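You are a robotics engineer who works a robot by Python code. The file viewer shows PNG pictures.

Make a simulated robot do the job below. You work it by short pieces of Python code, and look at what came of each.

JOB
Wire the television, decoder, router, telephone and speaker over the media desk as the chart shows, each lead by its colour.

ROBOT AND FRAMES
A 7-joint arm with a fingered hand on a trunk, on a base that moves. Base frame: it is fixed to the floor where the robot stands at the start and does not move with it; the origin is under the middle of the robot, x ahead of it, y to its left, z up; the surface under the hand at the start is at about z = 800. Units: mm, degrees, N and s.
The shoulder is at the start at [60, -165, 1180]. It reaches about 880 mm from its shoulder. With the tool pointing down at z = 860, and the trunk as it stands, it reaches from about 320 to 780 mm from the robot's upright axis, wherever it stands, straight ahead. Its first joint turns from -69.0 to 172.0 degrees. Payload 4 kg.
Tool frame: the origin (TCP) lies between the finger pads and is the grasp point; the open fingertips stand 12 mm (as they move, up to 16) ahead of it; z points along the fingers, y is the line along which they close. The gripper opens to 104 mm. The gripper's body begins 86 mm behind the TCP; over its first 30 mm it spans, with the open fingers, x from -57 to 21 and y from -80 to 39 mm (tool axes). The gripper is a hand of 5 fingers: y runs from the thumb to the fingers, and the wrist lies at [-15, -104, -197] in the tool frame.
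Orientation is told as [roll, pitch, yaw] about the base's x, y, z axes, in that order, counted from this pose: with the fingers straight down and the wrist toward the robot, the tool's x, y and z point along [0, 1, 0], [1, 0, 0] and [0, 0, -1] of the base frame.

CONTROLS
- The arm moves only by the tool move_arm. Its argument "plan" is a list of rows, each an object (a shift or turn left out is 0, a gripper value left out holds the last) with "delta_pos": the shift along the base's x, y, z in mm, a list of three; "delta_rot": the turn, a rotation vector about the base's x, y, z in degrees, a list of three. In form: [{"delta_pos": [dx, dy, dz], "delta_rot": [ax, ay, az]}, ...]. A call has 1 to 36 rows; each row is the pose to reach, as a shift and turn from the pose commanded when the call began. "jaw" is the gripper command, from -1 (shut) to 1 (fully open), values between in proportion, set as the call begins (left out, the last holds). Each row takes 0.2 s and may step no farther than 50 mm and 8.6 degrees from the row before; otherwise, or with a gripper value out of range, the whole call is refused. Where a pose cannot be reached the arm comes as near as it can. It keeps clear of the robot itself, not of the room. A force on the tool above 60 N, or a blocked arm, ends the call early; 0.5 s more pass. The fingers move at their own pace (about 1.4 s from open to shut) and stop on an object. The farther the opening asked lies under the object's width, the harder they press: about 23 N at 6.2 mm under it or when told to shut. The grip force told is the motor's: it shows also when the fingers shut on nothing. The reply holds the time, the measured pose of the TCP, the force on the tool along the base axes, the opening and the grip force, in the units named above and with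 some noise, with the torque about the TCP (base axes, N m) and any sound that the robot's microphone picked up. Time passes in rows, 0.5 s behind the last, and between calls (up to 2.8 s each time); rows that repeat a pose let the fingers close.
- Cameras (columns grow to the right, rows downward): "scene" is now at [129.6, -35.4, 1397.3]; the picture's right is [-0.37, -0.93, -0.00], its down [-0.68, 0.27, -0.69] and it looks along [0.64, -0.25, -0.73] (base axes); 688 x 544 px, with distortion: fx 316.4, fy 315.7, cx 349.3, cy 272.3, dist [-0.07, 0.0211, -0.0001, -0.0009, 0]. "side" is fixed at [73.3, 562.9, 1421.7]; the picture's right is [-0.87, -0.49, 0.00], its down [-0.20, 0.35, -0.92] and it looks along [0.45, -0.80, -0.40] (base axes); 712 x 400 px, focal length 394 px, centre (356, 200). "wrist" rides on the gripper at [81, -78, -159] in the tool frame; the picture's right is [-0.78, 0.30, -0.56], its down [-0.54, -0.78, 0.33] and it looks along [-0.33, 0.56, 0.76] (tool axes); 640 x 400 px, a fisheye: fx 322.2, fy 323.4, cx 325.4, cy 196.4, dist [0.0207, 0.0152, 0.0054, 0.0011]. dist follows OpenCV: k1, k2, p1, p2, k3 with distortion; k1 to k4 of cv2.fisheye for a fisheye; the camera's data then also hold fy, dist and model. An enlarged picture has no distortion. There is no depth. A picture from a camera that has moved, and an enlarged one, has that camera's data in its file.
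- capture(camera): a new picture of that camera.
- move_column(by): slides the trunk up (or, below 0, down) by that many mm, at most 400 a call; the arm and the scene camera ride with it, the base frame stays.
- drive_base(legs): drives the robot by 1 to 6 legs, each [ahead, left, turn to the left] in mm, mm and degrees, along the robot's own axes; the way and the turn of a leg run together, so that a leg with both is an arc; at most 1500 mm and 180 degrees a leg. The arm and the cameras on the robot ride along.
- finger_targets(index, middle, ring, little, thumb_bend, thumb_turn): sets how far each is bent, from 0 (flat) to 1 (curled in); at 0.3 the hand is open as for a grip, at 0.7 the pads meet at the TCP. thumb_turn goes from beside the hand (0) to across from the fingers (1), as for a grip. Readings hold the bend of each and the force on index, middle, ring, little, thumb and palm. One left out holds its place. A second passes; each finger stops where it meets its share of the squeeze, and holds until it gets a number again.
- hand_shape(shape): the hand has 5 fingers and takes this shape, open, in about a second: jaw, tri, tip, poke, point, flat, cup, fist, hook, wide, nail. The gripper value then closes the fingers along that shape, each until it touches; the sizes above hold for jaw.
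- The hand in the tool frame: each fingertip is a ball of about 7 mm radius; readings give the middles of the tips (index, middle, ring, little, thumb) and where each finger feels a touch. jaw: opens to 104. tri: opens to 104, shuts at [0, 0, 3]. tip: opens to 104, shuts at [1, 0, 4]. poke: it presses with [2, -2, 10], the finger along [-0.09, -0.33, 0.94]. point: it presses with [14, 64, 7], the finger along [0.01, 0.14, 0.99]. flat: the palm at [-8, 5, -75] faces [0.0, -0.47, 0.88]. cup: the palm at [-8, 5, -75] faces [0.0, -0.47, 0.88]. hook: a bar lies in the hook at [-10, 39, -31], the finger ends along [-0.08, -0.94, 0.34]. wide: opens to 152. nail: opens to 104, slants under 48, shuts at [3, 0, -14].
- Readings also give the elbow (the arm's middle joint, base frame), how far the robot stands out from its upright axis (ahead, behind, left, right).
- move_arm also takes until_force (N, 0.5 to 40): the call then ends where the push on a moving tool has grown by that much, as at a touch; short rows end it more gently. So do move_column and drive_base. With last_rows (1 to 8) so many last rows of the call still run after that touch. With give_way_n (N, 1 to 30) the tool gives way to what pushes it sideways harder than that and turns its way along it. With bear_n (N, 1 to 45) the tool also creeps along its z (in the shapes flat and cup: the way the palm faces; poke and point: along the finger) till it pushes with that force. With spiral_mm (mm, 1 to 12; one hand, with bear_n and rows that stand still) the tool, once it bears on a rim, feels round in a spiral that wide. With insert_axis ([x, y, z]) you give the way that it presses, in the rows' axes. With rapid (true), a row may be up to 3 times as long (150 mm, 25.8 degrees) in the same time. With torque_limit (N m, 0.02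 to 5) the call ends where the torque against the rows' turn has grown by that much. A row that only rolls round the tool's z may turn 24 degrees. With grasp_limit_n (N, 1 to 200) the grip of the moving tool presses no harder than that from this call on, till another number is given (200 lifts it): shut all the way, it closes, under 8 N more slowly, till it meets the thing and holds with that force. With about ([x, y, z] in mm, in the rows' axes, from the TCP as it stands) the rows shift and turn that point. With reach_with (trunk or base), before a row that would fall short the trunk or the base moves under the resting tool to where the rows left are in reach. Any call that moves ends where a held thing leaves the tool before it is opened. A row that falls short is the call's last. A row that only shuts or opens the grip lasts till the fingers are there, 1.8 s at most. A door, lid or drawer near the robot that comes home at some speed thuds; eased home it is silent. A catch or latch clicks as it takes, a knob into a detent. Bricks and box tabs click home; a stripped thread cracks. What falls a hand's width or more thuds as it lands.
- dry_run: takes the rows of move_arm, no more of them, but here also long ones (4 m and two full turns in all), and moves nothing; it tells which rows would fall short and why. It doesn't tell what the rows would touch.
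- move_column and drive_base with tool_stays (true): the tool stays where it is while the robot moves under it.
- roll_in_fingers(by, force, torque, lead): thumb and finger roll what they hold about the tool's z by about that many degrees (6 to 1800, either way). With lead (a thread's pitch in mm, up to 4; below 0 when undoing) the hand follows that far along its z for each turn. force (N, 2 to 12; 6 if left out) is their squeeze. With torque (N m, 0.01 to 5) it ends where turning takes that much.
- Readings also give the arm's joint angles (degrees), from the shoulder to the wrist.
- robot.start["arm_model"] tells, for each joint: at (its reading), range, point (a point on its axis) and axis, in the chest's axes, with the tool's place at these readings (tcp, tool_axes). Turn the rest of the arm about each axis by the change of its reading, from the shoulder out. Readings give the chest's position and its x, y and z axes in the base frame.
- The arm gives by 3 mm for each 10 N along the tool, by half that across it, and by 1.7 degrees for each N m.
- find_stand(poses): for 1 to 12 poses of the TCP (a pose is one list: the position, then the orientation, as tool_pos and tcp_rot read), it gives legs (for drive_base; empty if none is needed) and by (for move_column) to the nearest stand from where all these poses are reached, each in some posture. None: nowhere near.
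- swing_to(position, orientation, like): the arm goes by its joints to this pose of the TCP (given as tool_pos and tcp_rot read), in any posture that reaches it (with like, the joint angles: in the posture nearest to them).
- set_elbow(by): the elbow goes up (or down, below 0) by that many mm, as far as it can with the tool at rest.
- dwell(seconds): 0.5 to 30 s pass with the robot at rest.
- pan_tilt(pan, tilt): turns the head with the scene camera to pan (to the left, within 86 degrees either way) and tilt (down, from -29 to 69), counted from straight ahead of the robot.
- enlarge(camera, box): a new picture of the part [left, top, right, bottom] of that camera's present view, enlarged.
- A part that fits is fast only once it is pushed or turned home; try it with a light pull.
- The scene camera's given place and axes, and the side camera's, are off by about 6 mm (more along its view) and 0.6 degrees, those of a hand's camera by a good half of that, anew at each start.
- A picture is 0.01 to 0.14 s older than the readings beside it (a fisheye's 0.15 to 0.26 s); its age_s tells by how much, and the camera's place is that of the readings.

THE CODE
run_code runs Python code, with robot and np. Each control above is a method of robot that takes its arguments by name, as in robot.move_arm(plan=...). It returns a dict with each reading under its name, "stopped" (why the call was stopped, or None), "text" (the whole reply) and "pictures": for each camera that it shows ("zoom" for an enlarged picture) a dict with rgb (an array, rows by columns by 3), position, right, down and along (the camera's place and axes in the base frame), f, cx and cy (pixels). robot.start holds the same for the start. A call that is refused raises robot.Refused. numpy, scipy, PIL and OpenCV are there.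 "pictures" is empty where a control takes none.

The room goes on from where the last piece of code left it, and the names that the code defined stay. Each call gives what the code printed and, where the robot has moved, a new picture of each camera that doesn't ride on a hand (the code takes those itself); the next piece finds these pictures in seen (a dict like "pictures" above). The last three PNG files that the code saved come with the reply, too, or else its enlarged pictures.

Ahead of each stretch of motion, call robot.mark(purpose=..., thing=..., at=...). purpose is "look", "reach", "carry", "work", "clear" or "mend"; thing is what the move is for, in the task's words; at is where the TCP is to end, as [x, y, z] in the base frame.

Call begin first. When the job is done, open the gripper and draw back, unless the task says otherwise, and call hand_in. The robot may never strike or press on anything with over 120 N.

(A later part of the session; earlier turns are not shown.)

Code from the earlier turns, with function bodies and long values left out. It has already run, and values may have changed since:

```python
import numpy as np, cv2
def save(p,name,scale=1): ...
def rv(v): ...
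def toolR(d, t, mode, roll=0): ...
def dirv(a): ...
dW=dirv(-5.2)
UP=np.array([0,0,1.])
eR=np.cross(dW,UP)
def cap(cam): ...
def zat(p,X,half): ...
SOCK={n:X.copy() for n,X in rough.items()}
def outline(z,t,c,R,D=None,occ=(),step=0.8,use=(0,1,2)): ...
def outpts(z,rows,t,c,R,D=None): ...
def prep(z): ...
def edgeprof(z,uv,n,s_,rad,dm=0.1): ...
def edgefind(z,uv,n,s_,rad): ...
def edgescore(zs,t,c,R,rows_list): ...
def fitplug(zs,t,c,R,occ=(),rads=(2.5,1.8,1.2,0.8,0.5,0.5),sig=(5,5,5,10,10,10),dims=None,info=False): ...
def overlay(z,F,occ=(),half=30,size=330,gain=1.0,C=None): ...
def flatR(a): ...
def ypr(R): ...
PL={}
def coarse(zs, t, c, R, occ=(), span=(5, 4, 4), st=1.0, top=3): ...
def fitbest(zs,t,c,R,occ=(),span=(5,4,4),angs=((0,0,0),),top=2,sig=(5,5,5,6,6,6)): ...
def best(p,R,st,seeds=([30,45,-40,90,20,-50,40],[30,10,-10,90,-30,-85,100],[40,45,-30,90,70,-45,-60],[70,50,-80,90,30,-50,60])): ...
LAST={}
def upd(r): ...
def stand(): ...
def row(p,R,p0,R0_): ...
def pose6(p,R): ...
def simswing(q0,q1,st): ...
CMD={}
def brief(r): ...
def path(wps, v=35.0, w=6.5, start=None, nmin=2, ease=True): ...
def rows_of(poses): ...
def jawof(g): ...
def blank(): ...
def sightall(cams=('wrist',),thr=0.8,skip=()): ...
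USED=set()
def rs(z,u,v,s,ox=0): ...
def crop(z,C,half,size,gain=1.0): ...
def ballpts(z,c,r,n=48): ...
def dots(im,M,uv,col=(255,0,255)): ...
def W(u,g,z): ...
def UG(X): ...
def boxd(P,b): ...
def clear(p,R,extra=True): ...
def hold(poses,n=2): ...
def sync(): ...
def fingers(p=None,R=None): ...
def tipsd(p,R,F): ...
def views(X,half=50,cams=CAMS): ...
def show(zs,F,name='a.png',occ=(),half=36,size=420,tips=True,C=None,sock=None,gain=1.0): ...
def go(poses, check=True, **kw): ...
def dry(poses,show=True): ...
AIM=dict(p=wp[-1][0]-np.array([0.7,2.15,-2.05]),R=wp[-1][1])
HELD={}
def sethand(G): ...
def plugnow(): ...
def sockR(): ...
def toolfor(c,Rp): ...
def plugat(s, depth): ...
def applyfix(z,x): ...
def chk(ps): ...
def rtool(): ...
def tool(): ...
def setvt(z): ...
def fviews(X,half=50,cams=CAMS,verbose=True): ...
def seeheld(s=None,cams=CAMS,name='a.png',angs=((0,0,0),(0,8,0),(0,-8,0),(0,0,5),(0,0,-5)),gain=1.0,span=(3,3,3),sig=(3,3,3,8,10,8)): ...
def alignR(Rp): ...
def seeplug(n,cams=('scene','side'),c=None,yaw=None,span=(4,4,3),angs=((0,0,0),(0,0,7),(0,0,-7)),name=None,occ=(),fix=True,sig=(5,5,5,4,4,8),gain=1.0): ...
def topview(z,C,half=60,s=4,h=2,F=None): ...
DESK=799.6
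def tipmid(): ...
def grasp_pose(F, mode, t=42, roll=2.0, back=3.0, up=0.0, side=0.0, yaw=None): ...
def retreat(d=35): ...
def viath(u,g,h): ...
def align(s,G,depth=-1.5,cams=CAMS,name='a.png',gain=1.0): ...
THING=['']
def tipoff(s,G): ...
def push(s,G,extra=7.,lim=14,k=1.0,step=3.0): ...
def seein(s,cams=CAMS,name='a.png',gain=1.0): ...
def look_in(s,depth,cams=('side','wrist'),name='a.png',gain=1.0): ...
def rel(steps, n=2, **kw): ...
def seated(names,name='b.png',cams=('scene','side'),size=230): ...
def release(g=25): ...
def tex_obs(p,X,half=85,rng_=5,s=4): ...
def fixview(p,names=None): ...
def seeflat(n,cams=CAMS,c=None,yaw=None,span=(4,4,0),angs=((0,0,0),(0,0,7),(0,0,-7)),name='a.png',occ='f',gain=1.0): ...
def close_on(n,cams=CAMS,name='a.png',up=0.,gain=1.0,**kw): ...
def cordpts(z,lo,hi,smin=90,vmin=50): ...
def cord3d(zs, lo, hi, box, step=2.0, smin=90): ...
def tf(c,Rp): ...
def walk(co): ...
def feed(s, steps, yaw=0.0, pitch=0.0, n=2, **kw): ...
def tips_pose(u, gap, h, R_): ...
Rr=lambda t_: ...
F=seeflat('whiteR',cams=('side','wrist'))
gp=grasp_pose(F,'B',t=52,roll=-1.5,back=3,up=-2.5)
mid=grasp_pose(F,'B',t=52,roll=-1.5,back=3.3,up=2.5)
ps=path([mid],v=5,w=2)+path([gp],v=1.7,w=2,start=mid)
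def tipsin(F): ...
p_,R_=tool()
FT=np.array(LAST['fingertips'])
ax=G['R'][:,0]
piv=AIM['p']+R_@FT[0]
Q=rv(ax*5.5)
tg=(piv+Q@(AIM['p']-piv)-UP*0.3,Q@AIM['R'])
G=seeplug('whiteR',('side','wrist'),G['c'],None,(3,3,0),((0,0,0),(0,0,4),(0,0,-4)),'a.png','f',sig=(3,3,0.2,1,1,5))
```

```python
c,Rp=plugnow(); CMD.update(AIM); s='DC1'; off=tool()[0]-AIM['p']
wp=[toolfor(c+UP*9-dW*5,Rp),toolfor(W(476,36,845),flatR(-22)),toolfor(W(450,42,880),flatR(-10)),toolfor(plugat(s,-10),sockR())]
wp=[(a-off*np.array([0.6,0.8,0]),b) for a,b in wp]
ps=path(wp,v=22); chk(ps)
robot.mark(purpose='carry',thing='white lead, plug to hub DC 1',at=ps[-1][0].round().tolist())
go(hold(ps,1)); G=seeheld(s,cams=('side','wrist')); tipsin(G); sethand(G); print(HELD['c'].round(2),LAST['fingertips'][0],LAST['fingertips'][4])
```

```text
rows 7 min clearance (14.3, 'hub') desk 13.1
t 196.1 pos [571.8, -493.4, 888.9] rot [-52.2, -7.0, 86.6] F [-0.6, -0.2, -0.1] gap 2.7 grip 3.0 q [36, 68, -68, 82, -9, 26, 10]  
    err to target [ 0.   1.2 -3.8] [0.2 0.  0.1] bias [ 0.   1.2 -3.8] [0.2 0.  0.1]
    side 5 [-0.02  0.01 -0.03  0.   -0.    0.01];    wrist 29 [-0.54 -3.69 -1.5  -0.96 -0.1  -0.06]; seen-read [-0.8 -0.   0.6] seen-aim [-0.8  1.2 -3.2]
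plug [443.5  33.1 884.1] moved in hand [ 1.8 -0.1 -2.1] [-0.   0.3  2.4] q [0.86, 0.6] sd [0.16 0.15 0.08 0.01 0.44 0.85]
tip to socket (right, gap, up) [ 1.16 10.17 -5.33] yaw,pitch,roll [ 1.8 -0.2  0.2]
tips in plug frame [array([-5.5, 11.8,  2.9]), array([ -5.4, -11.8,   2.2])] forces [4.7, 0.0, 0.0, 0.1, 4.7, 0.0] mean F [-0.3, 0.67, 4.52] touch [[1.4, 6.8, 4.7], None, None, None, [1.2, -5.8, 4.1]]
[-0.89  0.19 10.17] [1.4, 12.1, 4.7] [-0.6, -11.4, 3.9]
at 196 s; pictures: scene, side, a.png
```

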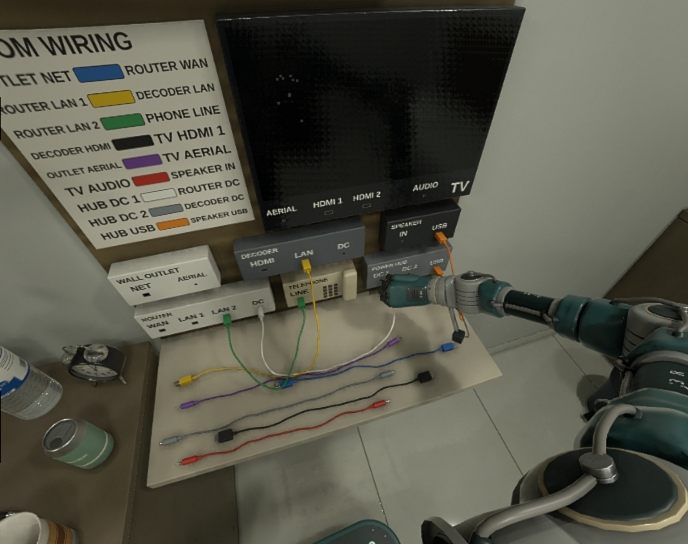

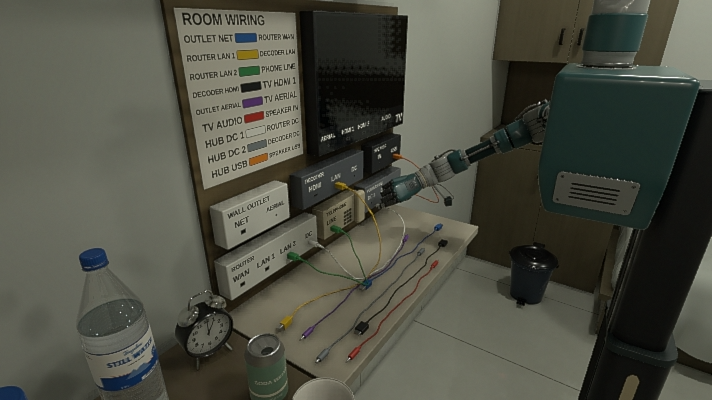

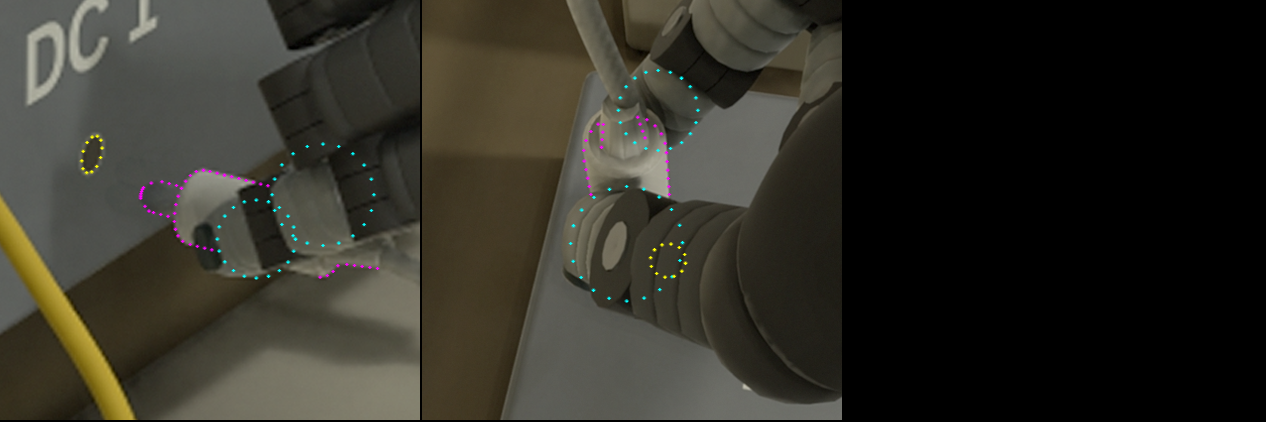

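```python
r=robot.capture(camera='wrist'); print(r['text'][:200]); 
G=seeheld(s,cams=('side','wrist')); tipsin(G)
```

```text
taken
    side 5 [-0.02  0.01 -0.03  0.   -0.    0.01];    wrist 29 [-0.54 -3.69 -1.5  -0.96 -0.1  -0.06]; seen-read [-0.8 -0.   0.6] seen-aim [-0.8  1.2 -3.2]
plug [443.6  33.2 884.1] moved in hand [-0.1 -0.   0. ] [-0.   0.1 -0.1] q [0.8, 0.62] sd [0.15 0.15 0.08 0.01 0.4  0.81]
tip to socket (right, gap, up) [ 1.23 10.23 -5.35] yaw,pitch,roll [ 1.7 -0.2  0.2]
tips in plug frame [array([-5.5, 11.8,  2.9]), array([ -5.3, -11.8,   2.2])] forces [4.7, 0.0, 0.0, 0.1, 4.7, 0.0] mean F [-0.3, 0.67, 4.52] touch [[1.4, 6.8, 4.7], None, None, None, [1.2, -5.8, 4.1]]
at 196 s; pictures: a.png
```

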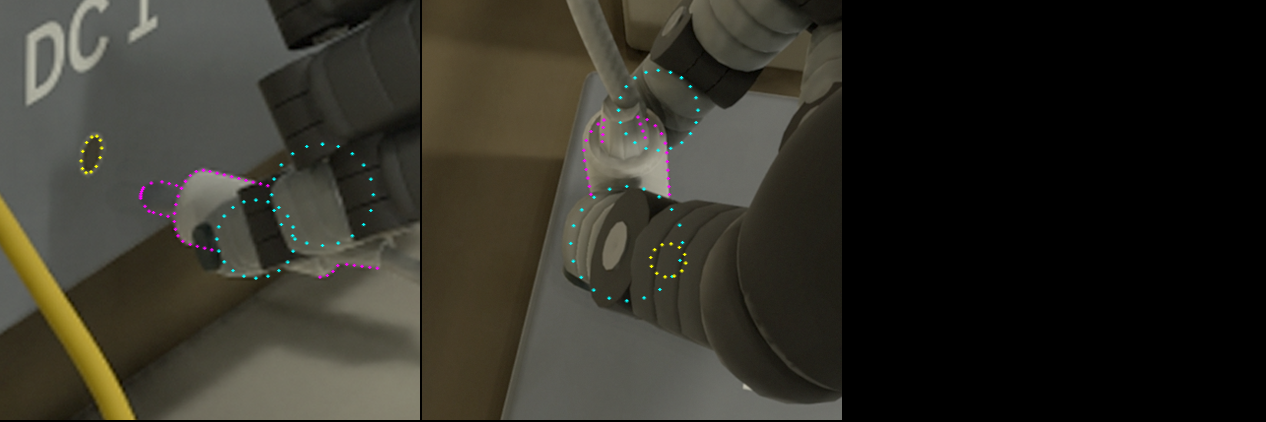

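```python
G['c']=G['c']+UP*0.6
sethand(G); Rs=alignR(G['R']); tg=toolfor(plugat(s,-3),Rs)
robot.mark(purpose='work',thing='white lead, plug into hub DC 1',at=toolfor(plugat(s,9),Rs)[0].round().tolist())
sync(); go(hold(path([tg],v=5,w=2.5),2))
G=seeheld(s,cams=('side','wrist'),angs=((0,0,0),(0,3,0),(0,-3,0)),span=(2,2,2),sig=(1,1,1,2,2,2)); tipsin(G)
```

```text
t 197.5 pos [580.1, -491.9, 895.3] rot [-52.6, -7.0, 85.1] F [0.0, 0.0, 0.0] gap 2.6 grip 3.5 q [36, 68, -68, 83, -9, 23, 11]  
    err to target [ 1.8 -0.   1.2] [-0.  -0.   0.9] bias [ 1.   1.2 -2. ] [ 0.2 -0.1  0.3]
    side 4 [-0.02  0.01 -0.02  0.    0.    0.01];    wrist 45 [ 0.73 -1.02 -0.48  0.06  0.11  0.01]; seen-read [0.8 2.4 1.2] seen-aim [ 1.8  3.5 -0.9]
plug [438.3  25.8 891.3] moved in hand [-2.2  0.7 -0.4] [-0.  -0.7  0.1] q [0.91, 0.9] sd [0.14 0.13 0.07 0.01 0.35 0.75]
tip to socket (right, gap, up) [-3.83  2.85  2.19] yaw,pitch,roll [1.1 0.7 0.3]
tips in plug frame [array([-3.2, 11.1,  2.7]), array([ -3.5, -12. ,   1.8])] forces [4.7, 0.1, 0.0, 0.0, 4.8, 0.1] mean F [-0.03, -0.5, -0.03] touch [[2.0, 7.3, 4.7], None, None, None, [0.4, -5.9, 4.3]]
at 198 s; pictures: scene, side, a.png
```

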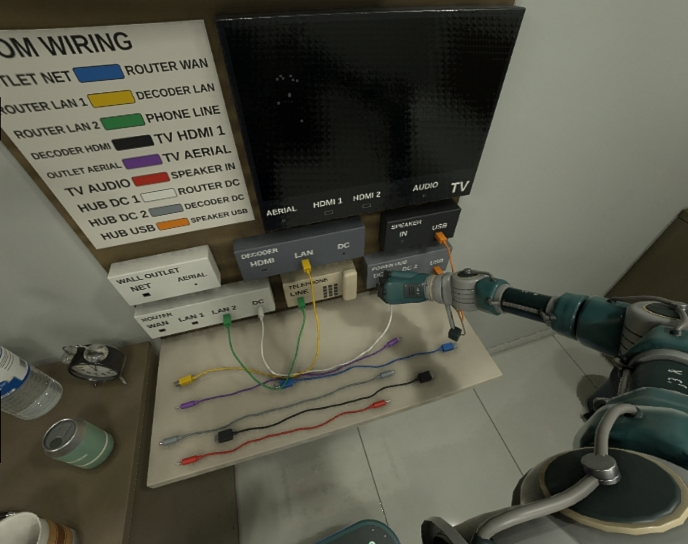

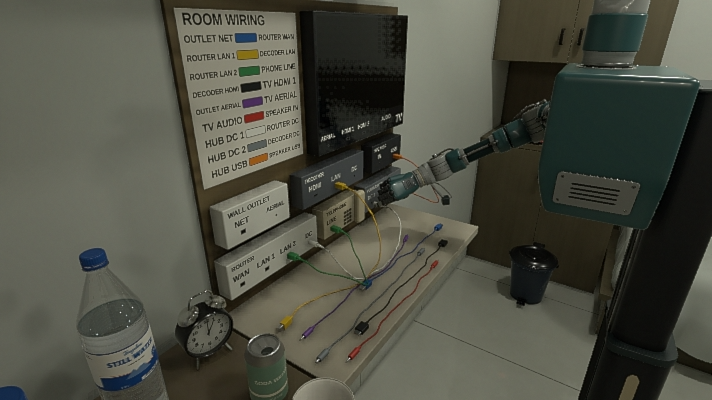

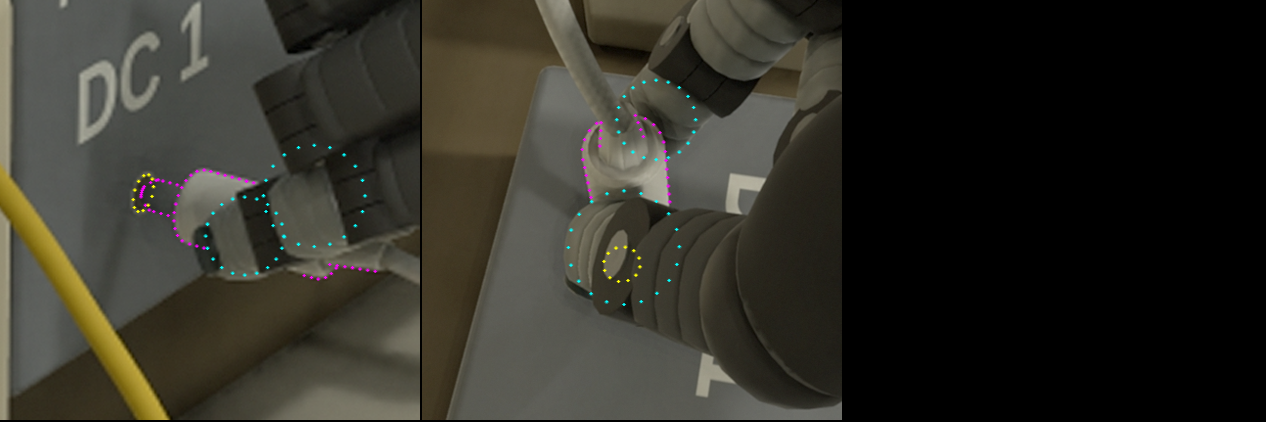

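```python
sethand(G); Rs=alignR(G['R']); tg=toolfor(plugat(s,-1.8),Rs)
sync(); go(hold(path([tg],v=5,w=2.5),2))
G=seeheld(s,cams=('side','wrist'),angs=((0,0,0),(0,3,0),(0,-3,0)),span=(2,2,2),sig=(1,1,1,2,2,2)); tipsin(G)
```

```text
t 198.5 pos [581.6, -495.2, 894.4] rot [-51.9, -6.8, 83.6] F [-0.1, -0.3, -0.7] gap 2.7 grip 3.2 q [37, 68, -68, 83, -9, 22, 12]  
    err to target [-0.1 -2.3 -0.2] [-0.3 -0.  -0.4] bias [ 1.7  1.2 -1.1] [-0.  -0.1 -0. ]
    side 4 [-0.02  0.01 -0.02  0.    0.    0.01];    wrist 45 [ 0.42  0.5  -0.87  0.07  0.08  0.07]; seen-read [-0.1  1.4 -0.2] seen-aim [ 1.6  2.6 -1.3]
plug [442.7  24.9 889.7] moved in hand [-0.  -0.   0.8] [-0.1 -0.7  2.4] q [0.78, 0.86] sd [0.14 0.12 0.08 0.01 0.34 0.67]
tip to socket (right, gap, up) [0.15 1.97 0.62] yaw,pitch,roll [2.2 0.8 0.1]
tips in plug frame [array([-2.6, 11.2,  2. ]), array([ -3.1, -11.5,   2.5])] forces [4.7, 0.0, 0.0, 0.0, 4.7, 0.0] mean F [0.05, -0.21, -0.23] touch [[0.1, 7.4, 4.9], None, None, None, [0.2, -6.1, 3.7]]
at 199 s; pictures: scene, side, a.png
```

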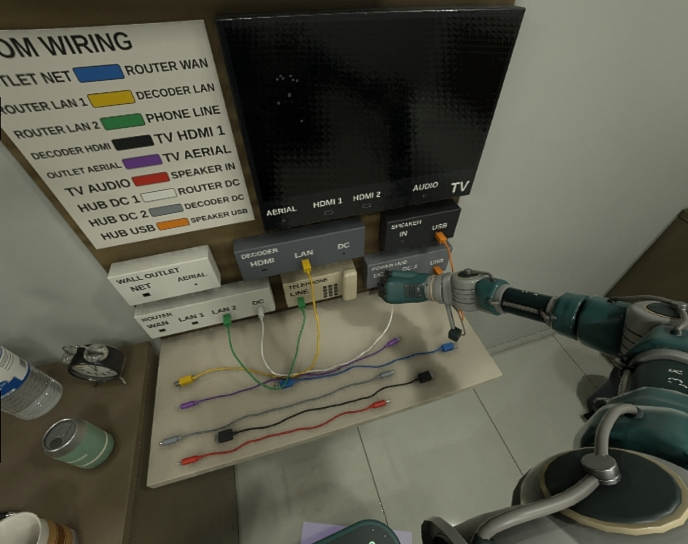

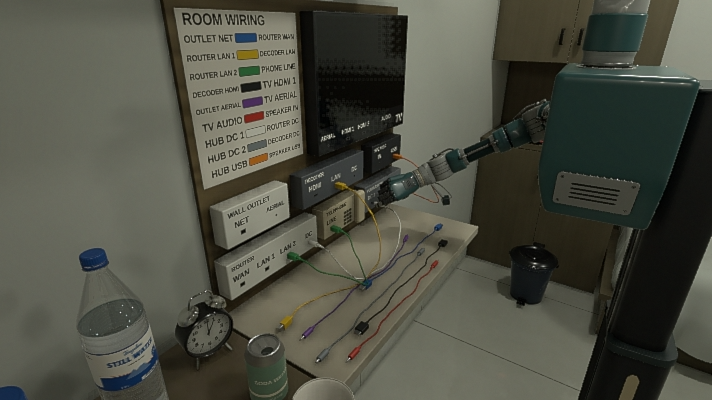

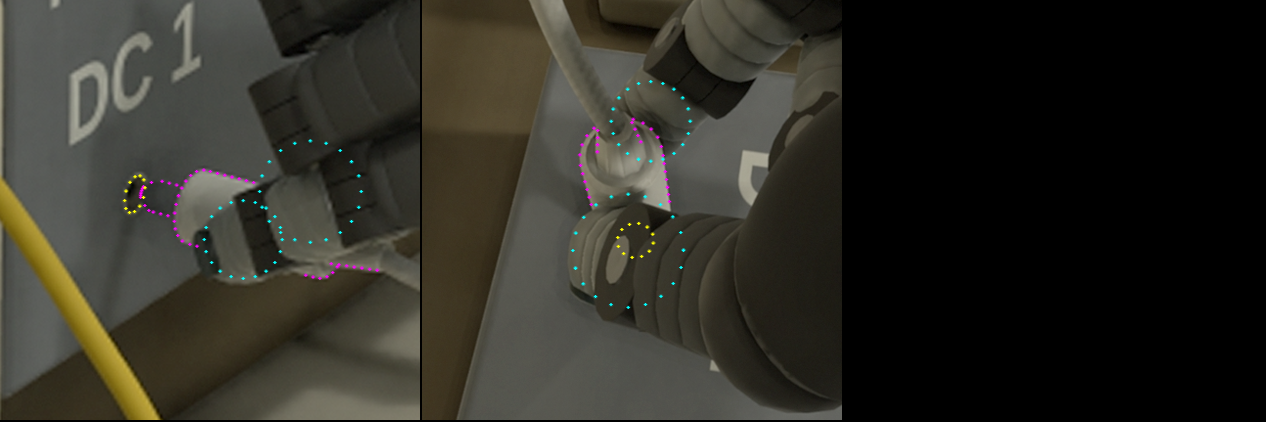

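```python
r=feed(s,[(2,-0.1,-0.6),(4.5,-0.1,-0.6),(7.5,-0.1,-0.6)],yaw=-1.2,until_force=3)
look_in(s,5); print(LAST['touch'])
```

```text
t 199.9 pos [586.8, -495.4, 892.3] rot [-51.7, -6.9, 82.5] F [-0.5, 1.0, -0.2] gap 4.8 grip 4.0 q [37, 67, -68, 83, -9, 21, 12] STOP stopped in row 4: the force on the tool changed by as much as was asked; the commanded pose now lies on the row's line, as far along as the tool got
    err to target [-0.6  0.9 -2.6] [0.1 0.1 0.1] bias [0. 0. 0.] [0. 0. 0.]
F(in,right,up) [-0.6 -1.  -0.2] [5.8, 0.1, 0.0, 0.1, 5.1, 0.0] [1.4, 12.1, 4.7] [-0.6, -11.2, 3.2]
    side 4 [-0.02  0.01 -0.02  0.    0.    0.01];    wrist 47 [ 1.62 -0.26 -0.39  0.    0.06 -0.  ]; seen-read [-0.3  1.5  1.6] seen-aim [-0.3  1.5  1.6]
tip [-0.2 -2.1  0.4] ypr [ 0.9  1.3 -0. ] [0.75, 0.8] pinch [-2.4 -1.1  2.1]
[[0.3, 6.9, 4.6], None, None, None, [-0.1, -5.1, 3.1]]
at 200 s; pictures: scene, side, a.png
```

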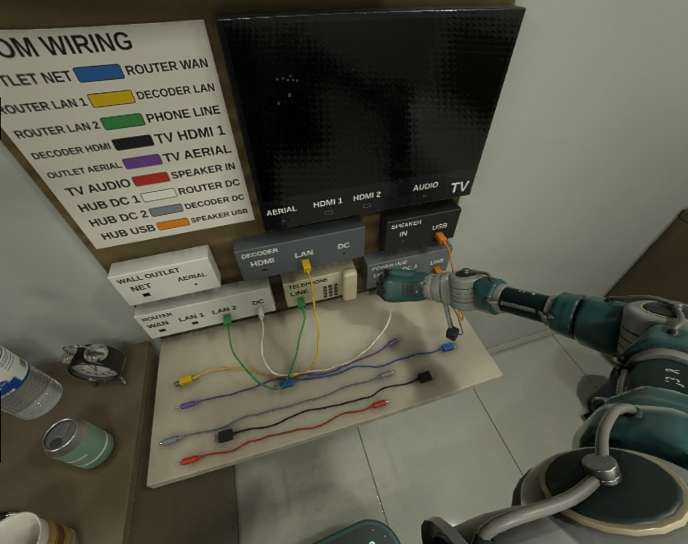

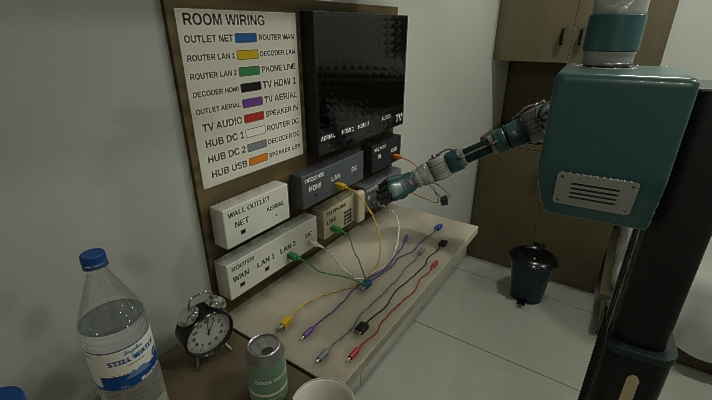

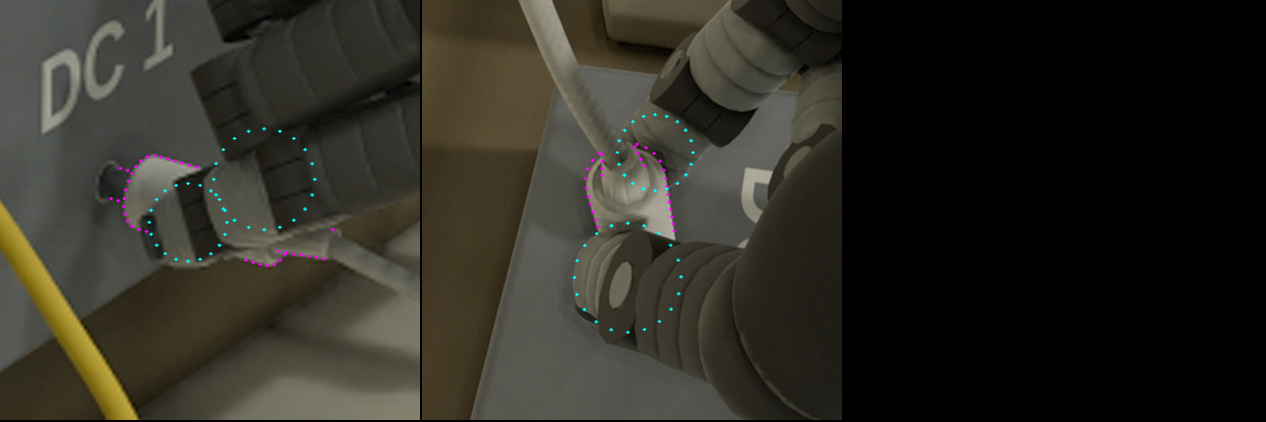

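```python
r=feed(s,[(1,0,0),(3.5,0,-0.1),(6,0,-0.2),(8.5,0,-0.3),(11,0,-0.4)],grasp_limit_n=16)
look_in(s,7); print(LAST['touch'])
```

```text
t 201.4 pos [592.9, -495.0, 891.5] rot [-51.6, -6.9, 82.5] F [-8.8, 1.4, 0.6] gap 2.4 grip 15.6 q [39, 66, -70, 81, -10, 22, 14]  
    heard snap
    err to target [-4.9  1.3 -0.4] [0.  0.1 0. ] bias [-4.9  1.3 -0.4] [0.  0.1 0. ]
F(in,right,up) [-9.4 -1.2  1. ] [18.9, 0.0, 0.1, 0.1, 17.7, 0.0] [0.7, 11.3, 5.2] [0.1, -10.7, 3.0]
    side 4 [-0.02  0.01 -0.02  0.    0.    0.01];    wrist 48 [ 0.77 -0.19 -0.95  0.11  0.04  0.1 ]; seen-read [0.  1.8 1.6] seen-aim [-4.8  3.1  1.2]
tip [-0.4 -7.6  0.7] ypr [ 0.1  4.1 -0. ] [0.84, 0.86] pinch [-1.4 -0.6  2. ]
[[0.6, 7.3, 5.4], None, None, None, [0.6, -5.7, 2.9]]
at 201 s; pictures: scene, side, a.png
```

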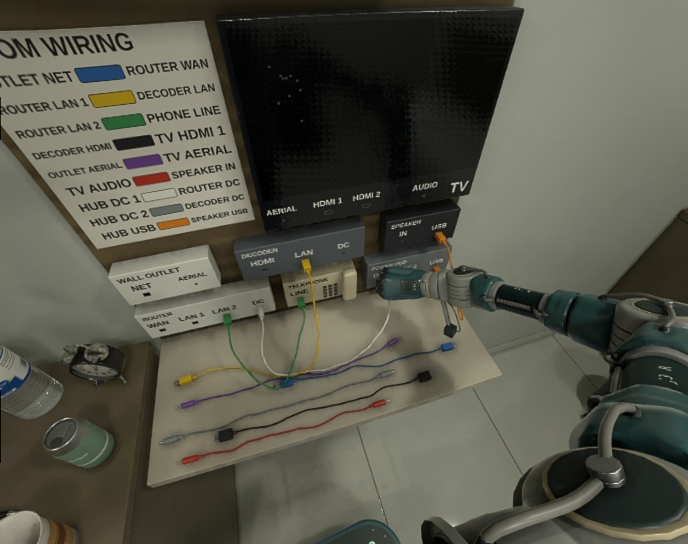

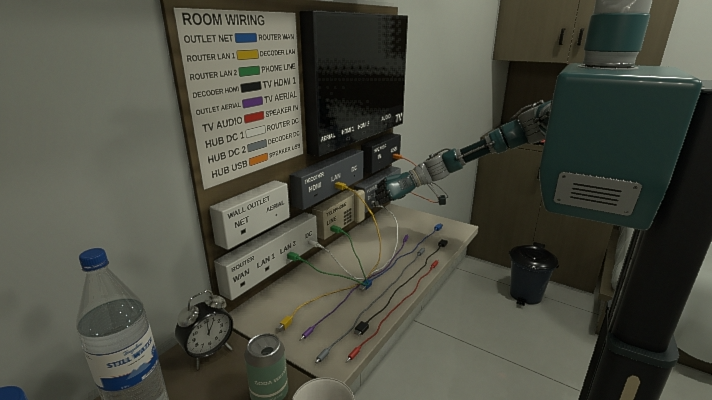

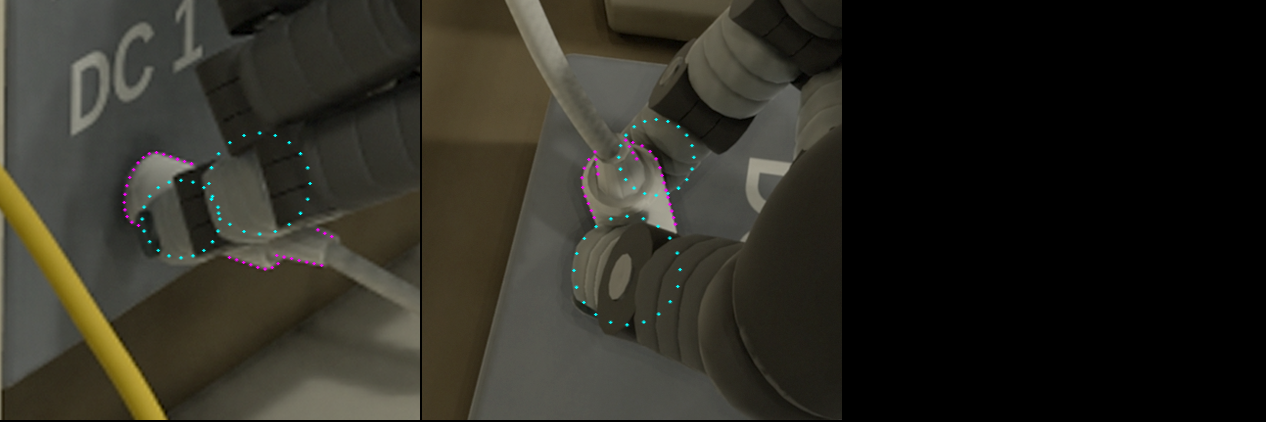

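```python
r=feed(s,[(0.7,0,0.3),(1.8,0,0.4)],pitch=-2.5,n=1)
look_in(s,8)
```

```text
t 202.1 pos [593.4, -496.7, 893.2] rot [-49.2, -6.8, 82.3] F [-11.0, 1.8, 0.4] gap 2.4 grip 16.3 q [43, 66, -74, 80, -13, 22, 19]  
    err to target [-6.3 -0.2  0. ] [ 0.  -0.   0.1] bias [-6.3 -0.2  0. ] [ 0.  -0.   0.1]
F(in,right,up) [-11.1  -0.9   0.4] [19.2, 0.0, 0.0, 0.1, 17.9, 0.0] [0.7, 11.3, 5.2] [0.1, -10.7, 3.0]
    side 4 [-0.02  0.01 -0.02  0.    0.    0.01];    wrist 18 [ 0.25 -1.99 -1.53 -0.04  0.36 -0.06]; seen-read [-0.5  3.5  1.3] seen-aim [-6.8  3.3  1.3]
tip [-0.4 -8.6  0.6] ypr [-0.6  0.8  0. ] [0.87, 0.8] pinch [-2.6 -0.9  2.1]
at 202 s; pictures: scene, side, a.png
```

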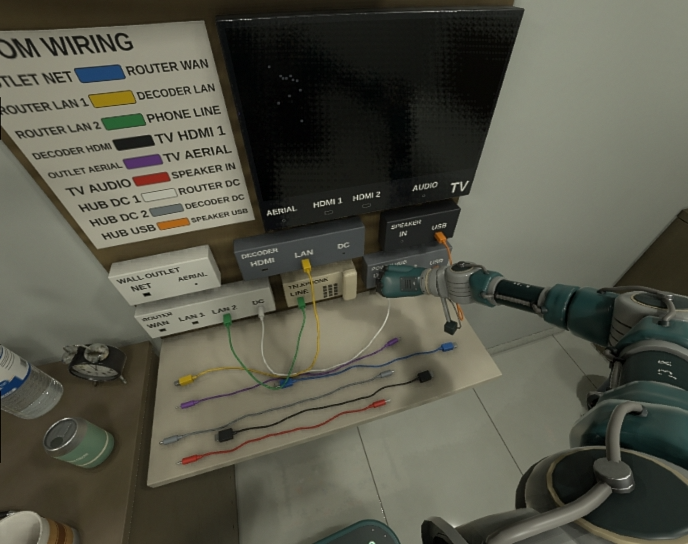

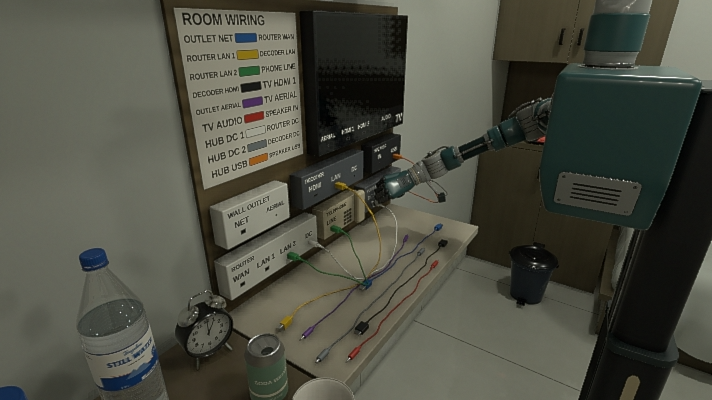

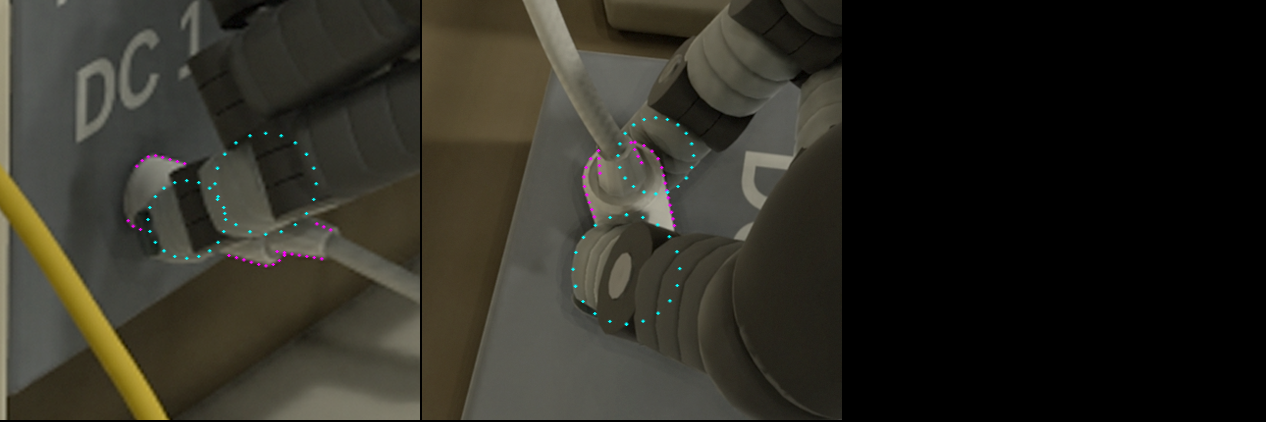

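```python
robot.mark(purpose='work',thing='white lead, plug in hub DC 1 (light pull)',at=(AIM['p']-dW*8.5).round().tolist())
r=feed(s,[(-3.5,0,0),(-6.5,0,0),(-8.6,0,0)])
look_in(s,8.5)
p=cap('scene'); x,ns=fixview(p); ims=[]
for C in (W(-10,190,DESK),W(250,190,DESK)):
    ims.append(topview(applyfix(zat(p,C,160),x),C,130,3))
save(np.hstack(ims),'b.png')
F=seeflat('greyL',cams=('scene','side'),c=W(-101,226,806),yaw=87,occ=(),name='c.png')
```

```text
t 203.2 pos [593.0, -494.8, 893.9] rot [-49.3, -6.9, 81.9] F [2.9, 1.4, -0.6] gap 2.4 grip 16.0 q [42, 67, -73, 82, -12, 21, 18]  
    err to target [1.8 1.  0.7] [ 0.1 -0.1 -0.3] bias [1.8 1.  0.7] [ 0.1 -0.1 -0.3]
F(in,right,up) [ 2.4 -1.8 -0.8] [17.5, 0.1, 0.0, 0.0, 15.7, 0.0] [0.7, 11.3, 5.2] [-1.4, -10.8, 2.5]
    side 4 [-0.02  0.01 -0.02  0.    0.    0.01];    wrist 46 [ 1.62  0.36 -0.05  0.18  0.1   0.05]; seen-read [0.4 1.4 0.5] seen-aim [2.2 2.4 1.2]
tip [ 0.2 -9.1  0.3] ypr [-0.5  0.1 -0. ] [0.89, 0.98] pinch [-2.3 -0.6  2.6]
    scene 4 [-0.08  0.04  0.06 -0.01 -0.02 -0.02];    side 4 [-0.02  0.01 -0.02  0.    0.    0.01]; seen-read [0.4 1.4 0.5] seen-aim [2.2 2.4 1.2]
greyL u,gap,z [-103.1  226.8  806.1] ypr [86.6 -0.2 -0. ] desk 799.6 [0.79, 0.67] sd [0.07 0.06 0.09 0.01 0.45 0.29]
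at 203 s; pictures: scene, side, a.png, b.png, c.png
```

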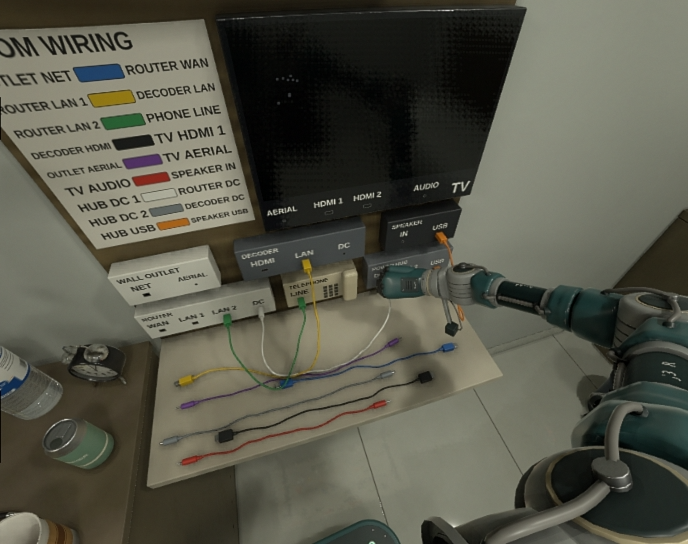

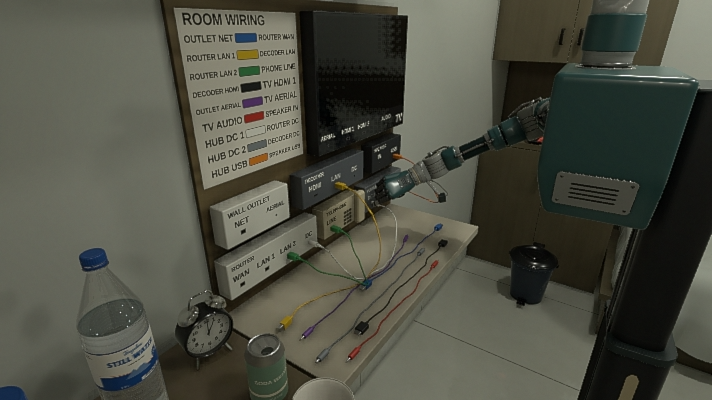

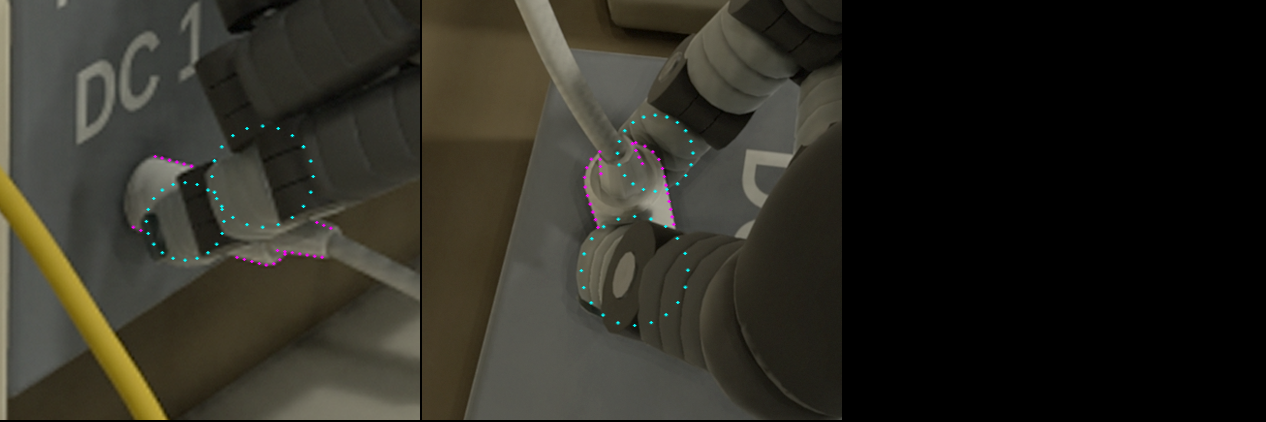

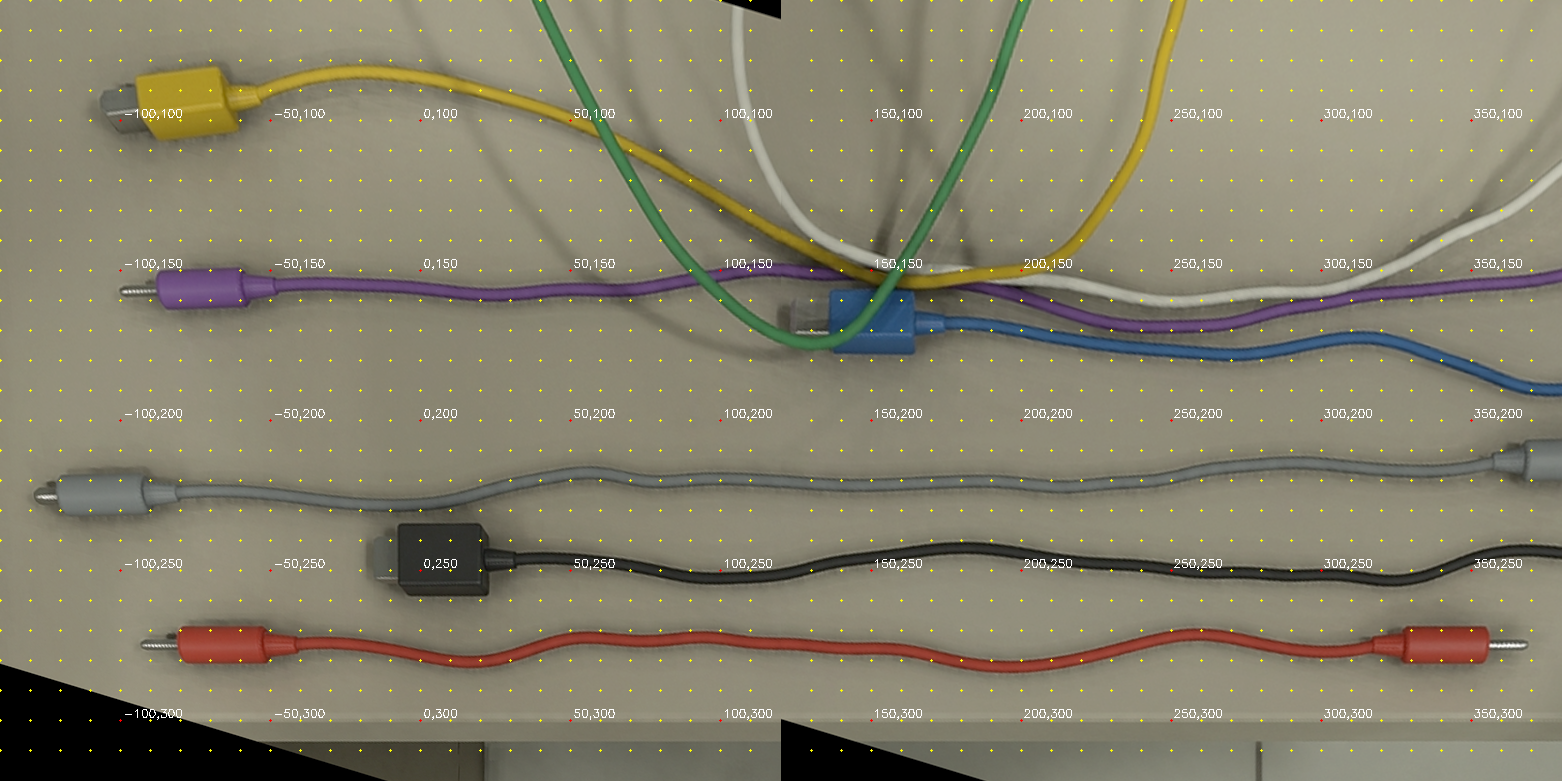

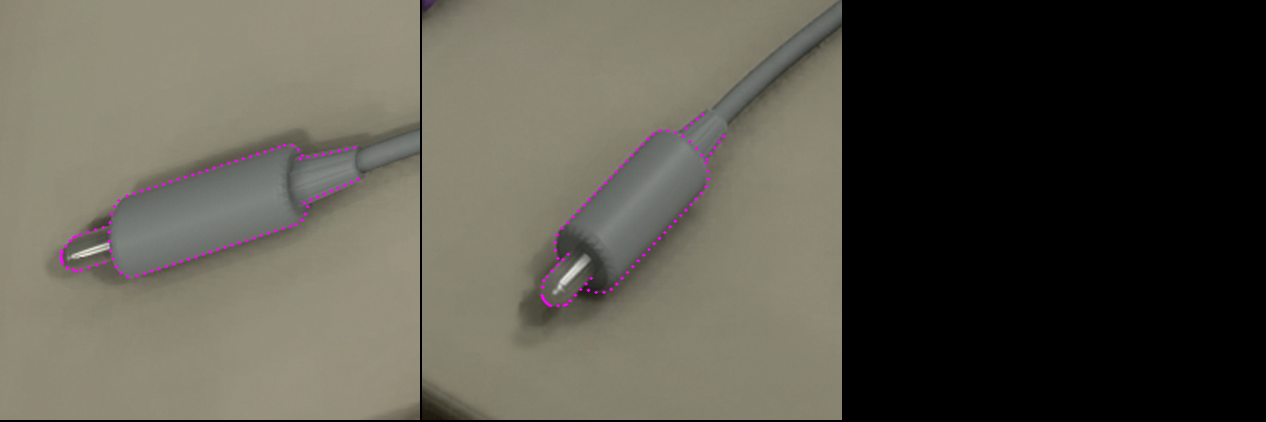

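```python
USED.add('DC1')
robot.mark(purpose='clear',thing='white lead, plug in hub DC 1',at=retreat(45)[0].round().tolist())
release(22)
THING[0]='grey lead, plug'
F=PL['greyL']; gp=grasp_pose(F,'A',t=48,roll=0,back=3); hv=grasp_pose(F,'A',t=48,roll=0,back=4,up=11); print(clear(*gp))
wps=[retreat(45),(W(390,170,950),toolR(dirv(-25),30,'B')),(W(200,250,930),toolR(dirv(125),15,'A')),(W(-10,240,880),toolR(dirv(95),40,'A')),(hv[0]+UP*18+eR*12,hv[1]),hv]
ps=path(wps,v=42); chk(ps)
Hc=gp[1].T@(F['c']-gp[0]); HR=gp[1].T@F['R']
far=[tf(W(-60,225,880),flatR(85)),tf(W(150,225,990),flatR(65)),tf(W(380,190,990),flatR(30)),tf(W(500,100,915),flatR(3)),tf(SOCK['DC2']-dW*40,sockR()),tf(SOCK['DC2']-dW*14,sockR())]
print(robot.dry_run(plan=rows_of(ps[::2]+[hv]+far))['text']); print([clear(*a) for a in far])
if dry(ps):
    robot.mark(purpose='reach',thing='grey lead, left plug',at=gp[0].round().tolist())
    go(hold(ps,2)); F=seeflat('greyL')
```

```text
t 204.7 pos [589.6, -496.5, 893.9] rot [-49.3, -6.8, 82.0] F [-0.4, 0.2, 0.3] gap 21.3 grip 0.1 q [42, 67, -73, 82, -12, 21, 18]  
    err to target [-1.6 -0.7  0.7] [ 0.  -0.1 -0.2] bias [-1.6 -0.7  0.7] [ 0.  -0.1 -0.2]
(164.0, 'plugLAN2', 6.4)
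rows 25 min clearance (17.5, 'plugDC1') desk 17.4
every row is in reach
fingertips at the last pose, as now bent (base frame): [[587.0, -592.0, 892.0], [543.0, -566.0, 923.0], [527.0, -562.0, 915.0], [515.0, -559.0, 910.0], [589.0, -555.0, 893.0]]
[(153.4, 'plugLAN2', 80.0), (163.8, 'plugDLAN', 190.0), (158.5, 'handset', 190.0), (80.6, 'plugDC1', 115.0), (35.4, 'plugDC1', 89.4), (18.1, 'hub', 89.4)]
dry: 25 every row is in reach
t 212.2 pos [431.7, 61.2, 824.1] rot [47.8, 0.0, -3.6] F [-0.7, 0.1, -0.3] gap 21.3 grip 0.1 q [29, 12, -81, 89, -16, -41, 120]  
    err to target [-0.6  0.4  1.9] [-0.2  0.  -0.2] bias [-0.6  0.4  1.9] [-0.2  0.  -0.2]
    scene 6 [-0.07  0.04  0.01 -0.   -0.   -0.  ];    side 6 [ 0.03 -0.01  0.05 -0.   -0.   -0.  ];    wrist 0 [0. 0. 0. 0. 0. 0.]; seen-read [-0.1 -1.2 -1.3] seen-aim [-0.7 -0.9  0.6]
greyL u,gap,z [-101.3  226.6  806.1] ypr [86.9  0.4 -0. ] desk 799.6 [0.27, 0.77, 0.87] sd [0.1  0.08 0.11 0.01 0.62 0.4 ]
   tips in plug frame [array([ -2.5, -17.8,  13.4]), array([-3.5, 18.5, 14.5])] clear (162.2, 'plugLAN2', 18.4)
at 212 s; pictures: scene, side, a.png
```

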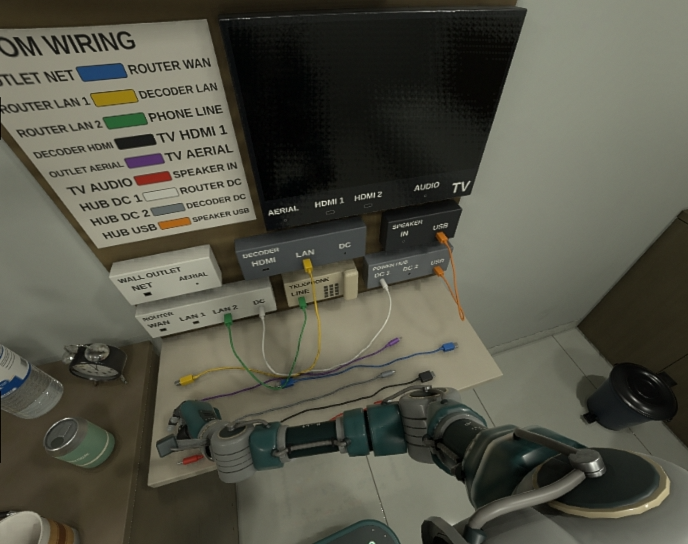

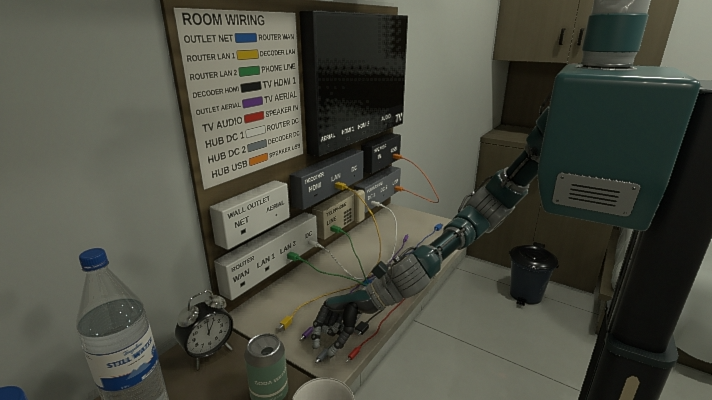

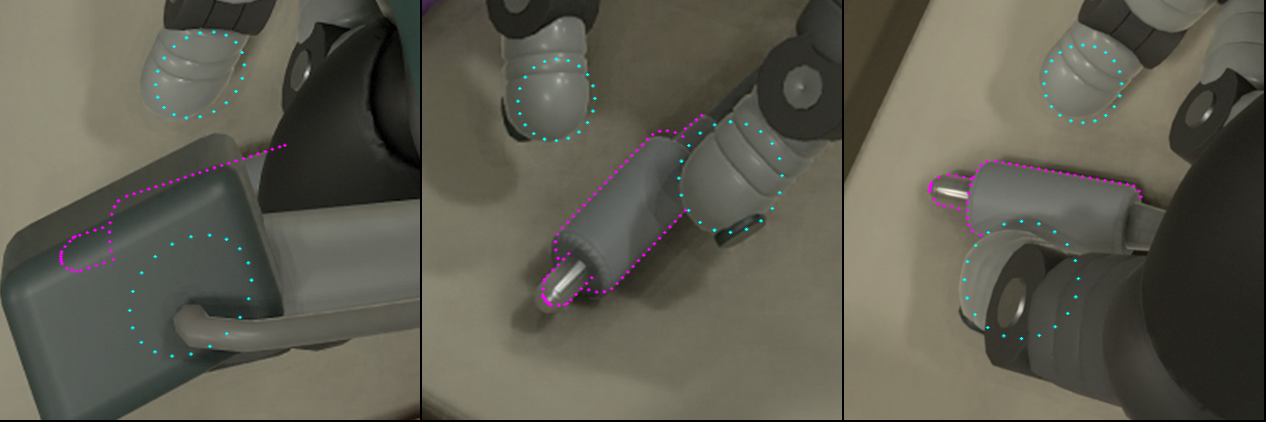

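```python
code='''
def tipsin(F):
    p_,R_=tool(); FT=np.array(LAST['fingertips']); o=[(F['R'].T@(p_+R_@FT[k]-F['c'])).round(1) for k in (0,4)]
    tc=[None if LAST['touch'][k] is None else (F['R'].T@R_@(np.array(LAST['touch'][k])-FT[k])).round(1) for k in (0,4)] if 'touch' in LAST else None
    print('tips in plug frame',o,'forces',LAST['finger forces'],'F',LAST['contact_force'],LAST.get('mean force'),'touch-centre',tc); return o
def setdown(F,mode,t,roll,back=3,side=0.,low=-2.5,uf=4):
    sync(); gp=grasp_pose(F,mode,t=t,roll=roll,back=back,up=low,side=side); mid=grasp_pose(F,mode,t=t,roll=roll,back=back,up=2.5,side=side)
    ps=path([mid],v=5,w=2)+path([gp],v=1.7,w=2,start=mid)
    r=go(hold(ps,1),until_force=uf); print(LAST['finger forces']); return r
def softclose(n,down=1.5,lim=6,cams=('side','wrist')):
    CMD.update(AIM); go([(AIM['p']-UP*down,AIM['R'])]*4,jaw=-1,grasp_limit_n=lim,check=False)
    G=seeplug(n,cams,PL[n]['c'],None,(3,3,0),((0,0,0),(0,0,4),(0,0,-4)),'a.png','f',sig=(3,3,0.2,1,1,5)); tipsin(G); sethand(G); return G
'''
open('lib25.py','w').write(code); exec(code)
setdown(F,'A',48,0)
zs=fviews(F['c'],50,('wrist',)); tipsin(F); blank()
```

```text
t 214.5 pos [432.3, 60.8, 812.1] rot [48.0, 0.0, -2.9] F [0.0, 1.3, 0.8] gap 23.9 grip 0.1 q [28, 11, -80, 86, -17, -38, 120] STOP stopped in row 9: the force on the tool changed by as much as was asked; the commanded pose now lies on the row's line, as far along as the tool got
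    err to target [-0.1  0.8  3.4] [ 0.  -0.   0.2] bias [0. 0. 0.] [0. 0. 0.]
[0.5, 0.1, 0.0, 0.1, 0.2, 0.1]
    wrist 0 [0. 0. 0. 0. 0. 0.]; seen-read [-0.9 -2.3 -1.3] seen-aim [-0.9 -2.3 -1.3]
tips in plug frame [array([ -3.9, -17.6,   1.3]), array([-6.1, 19.1,  4. ])] forces [0.5, 0.1, 0.0, 0.1, 0.2, 0.1] F [0.0, 1.3, 0.8] [0.16, 0.04, 0.02] touch-centre [array([ 0.7, -1.4, -7.7]), None]
at 214 s; pictures: scene, side, z.png
```

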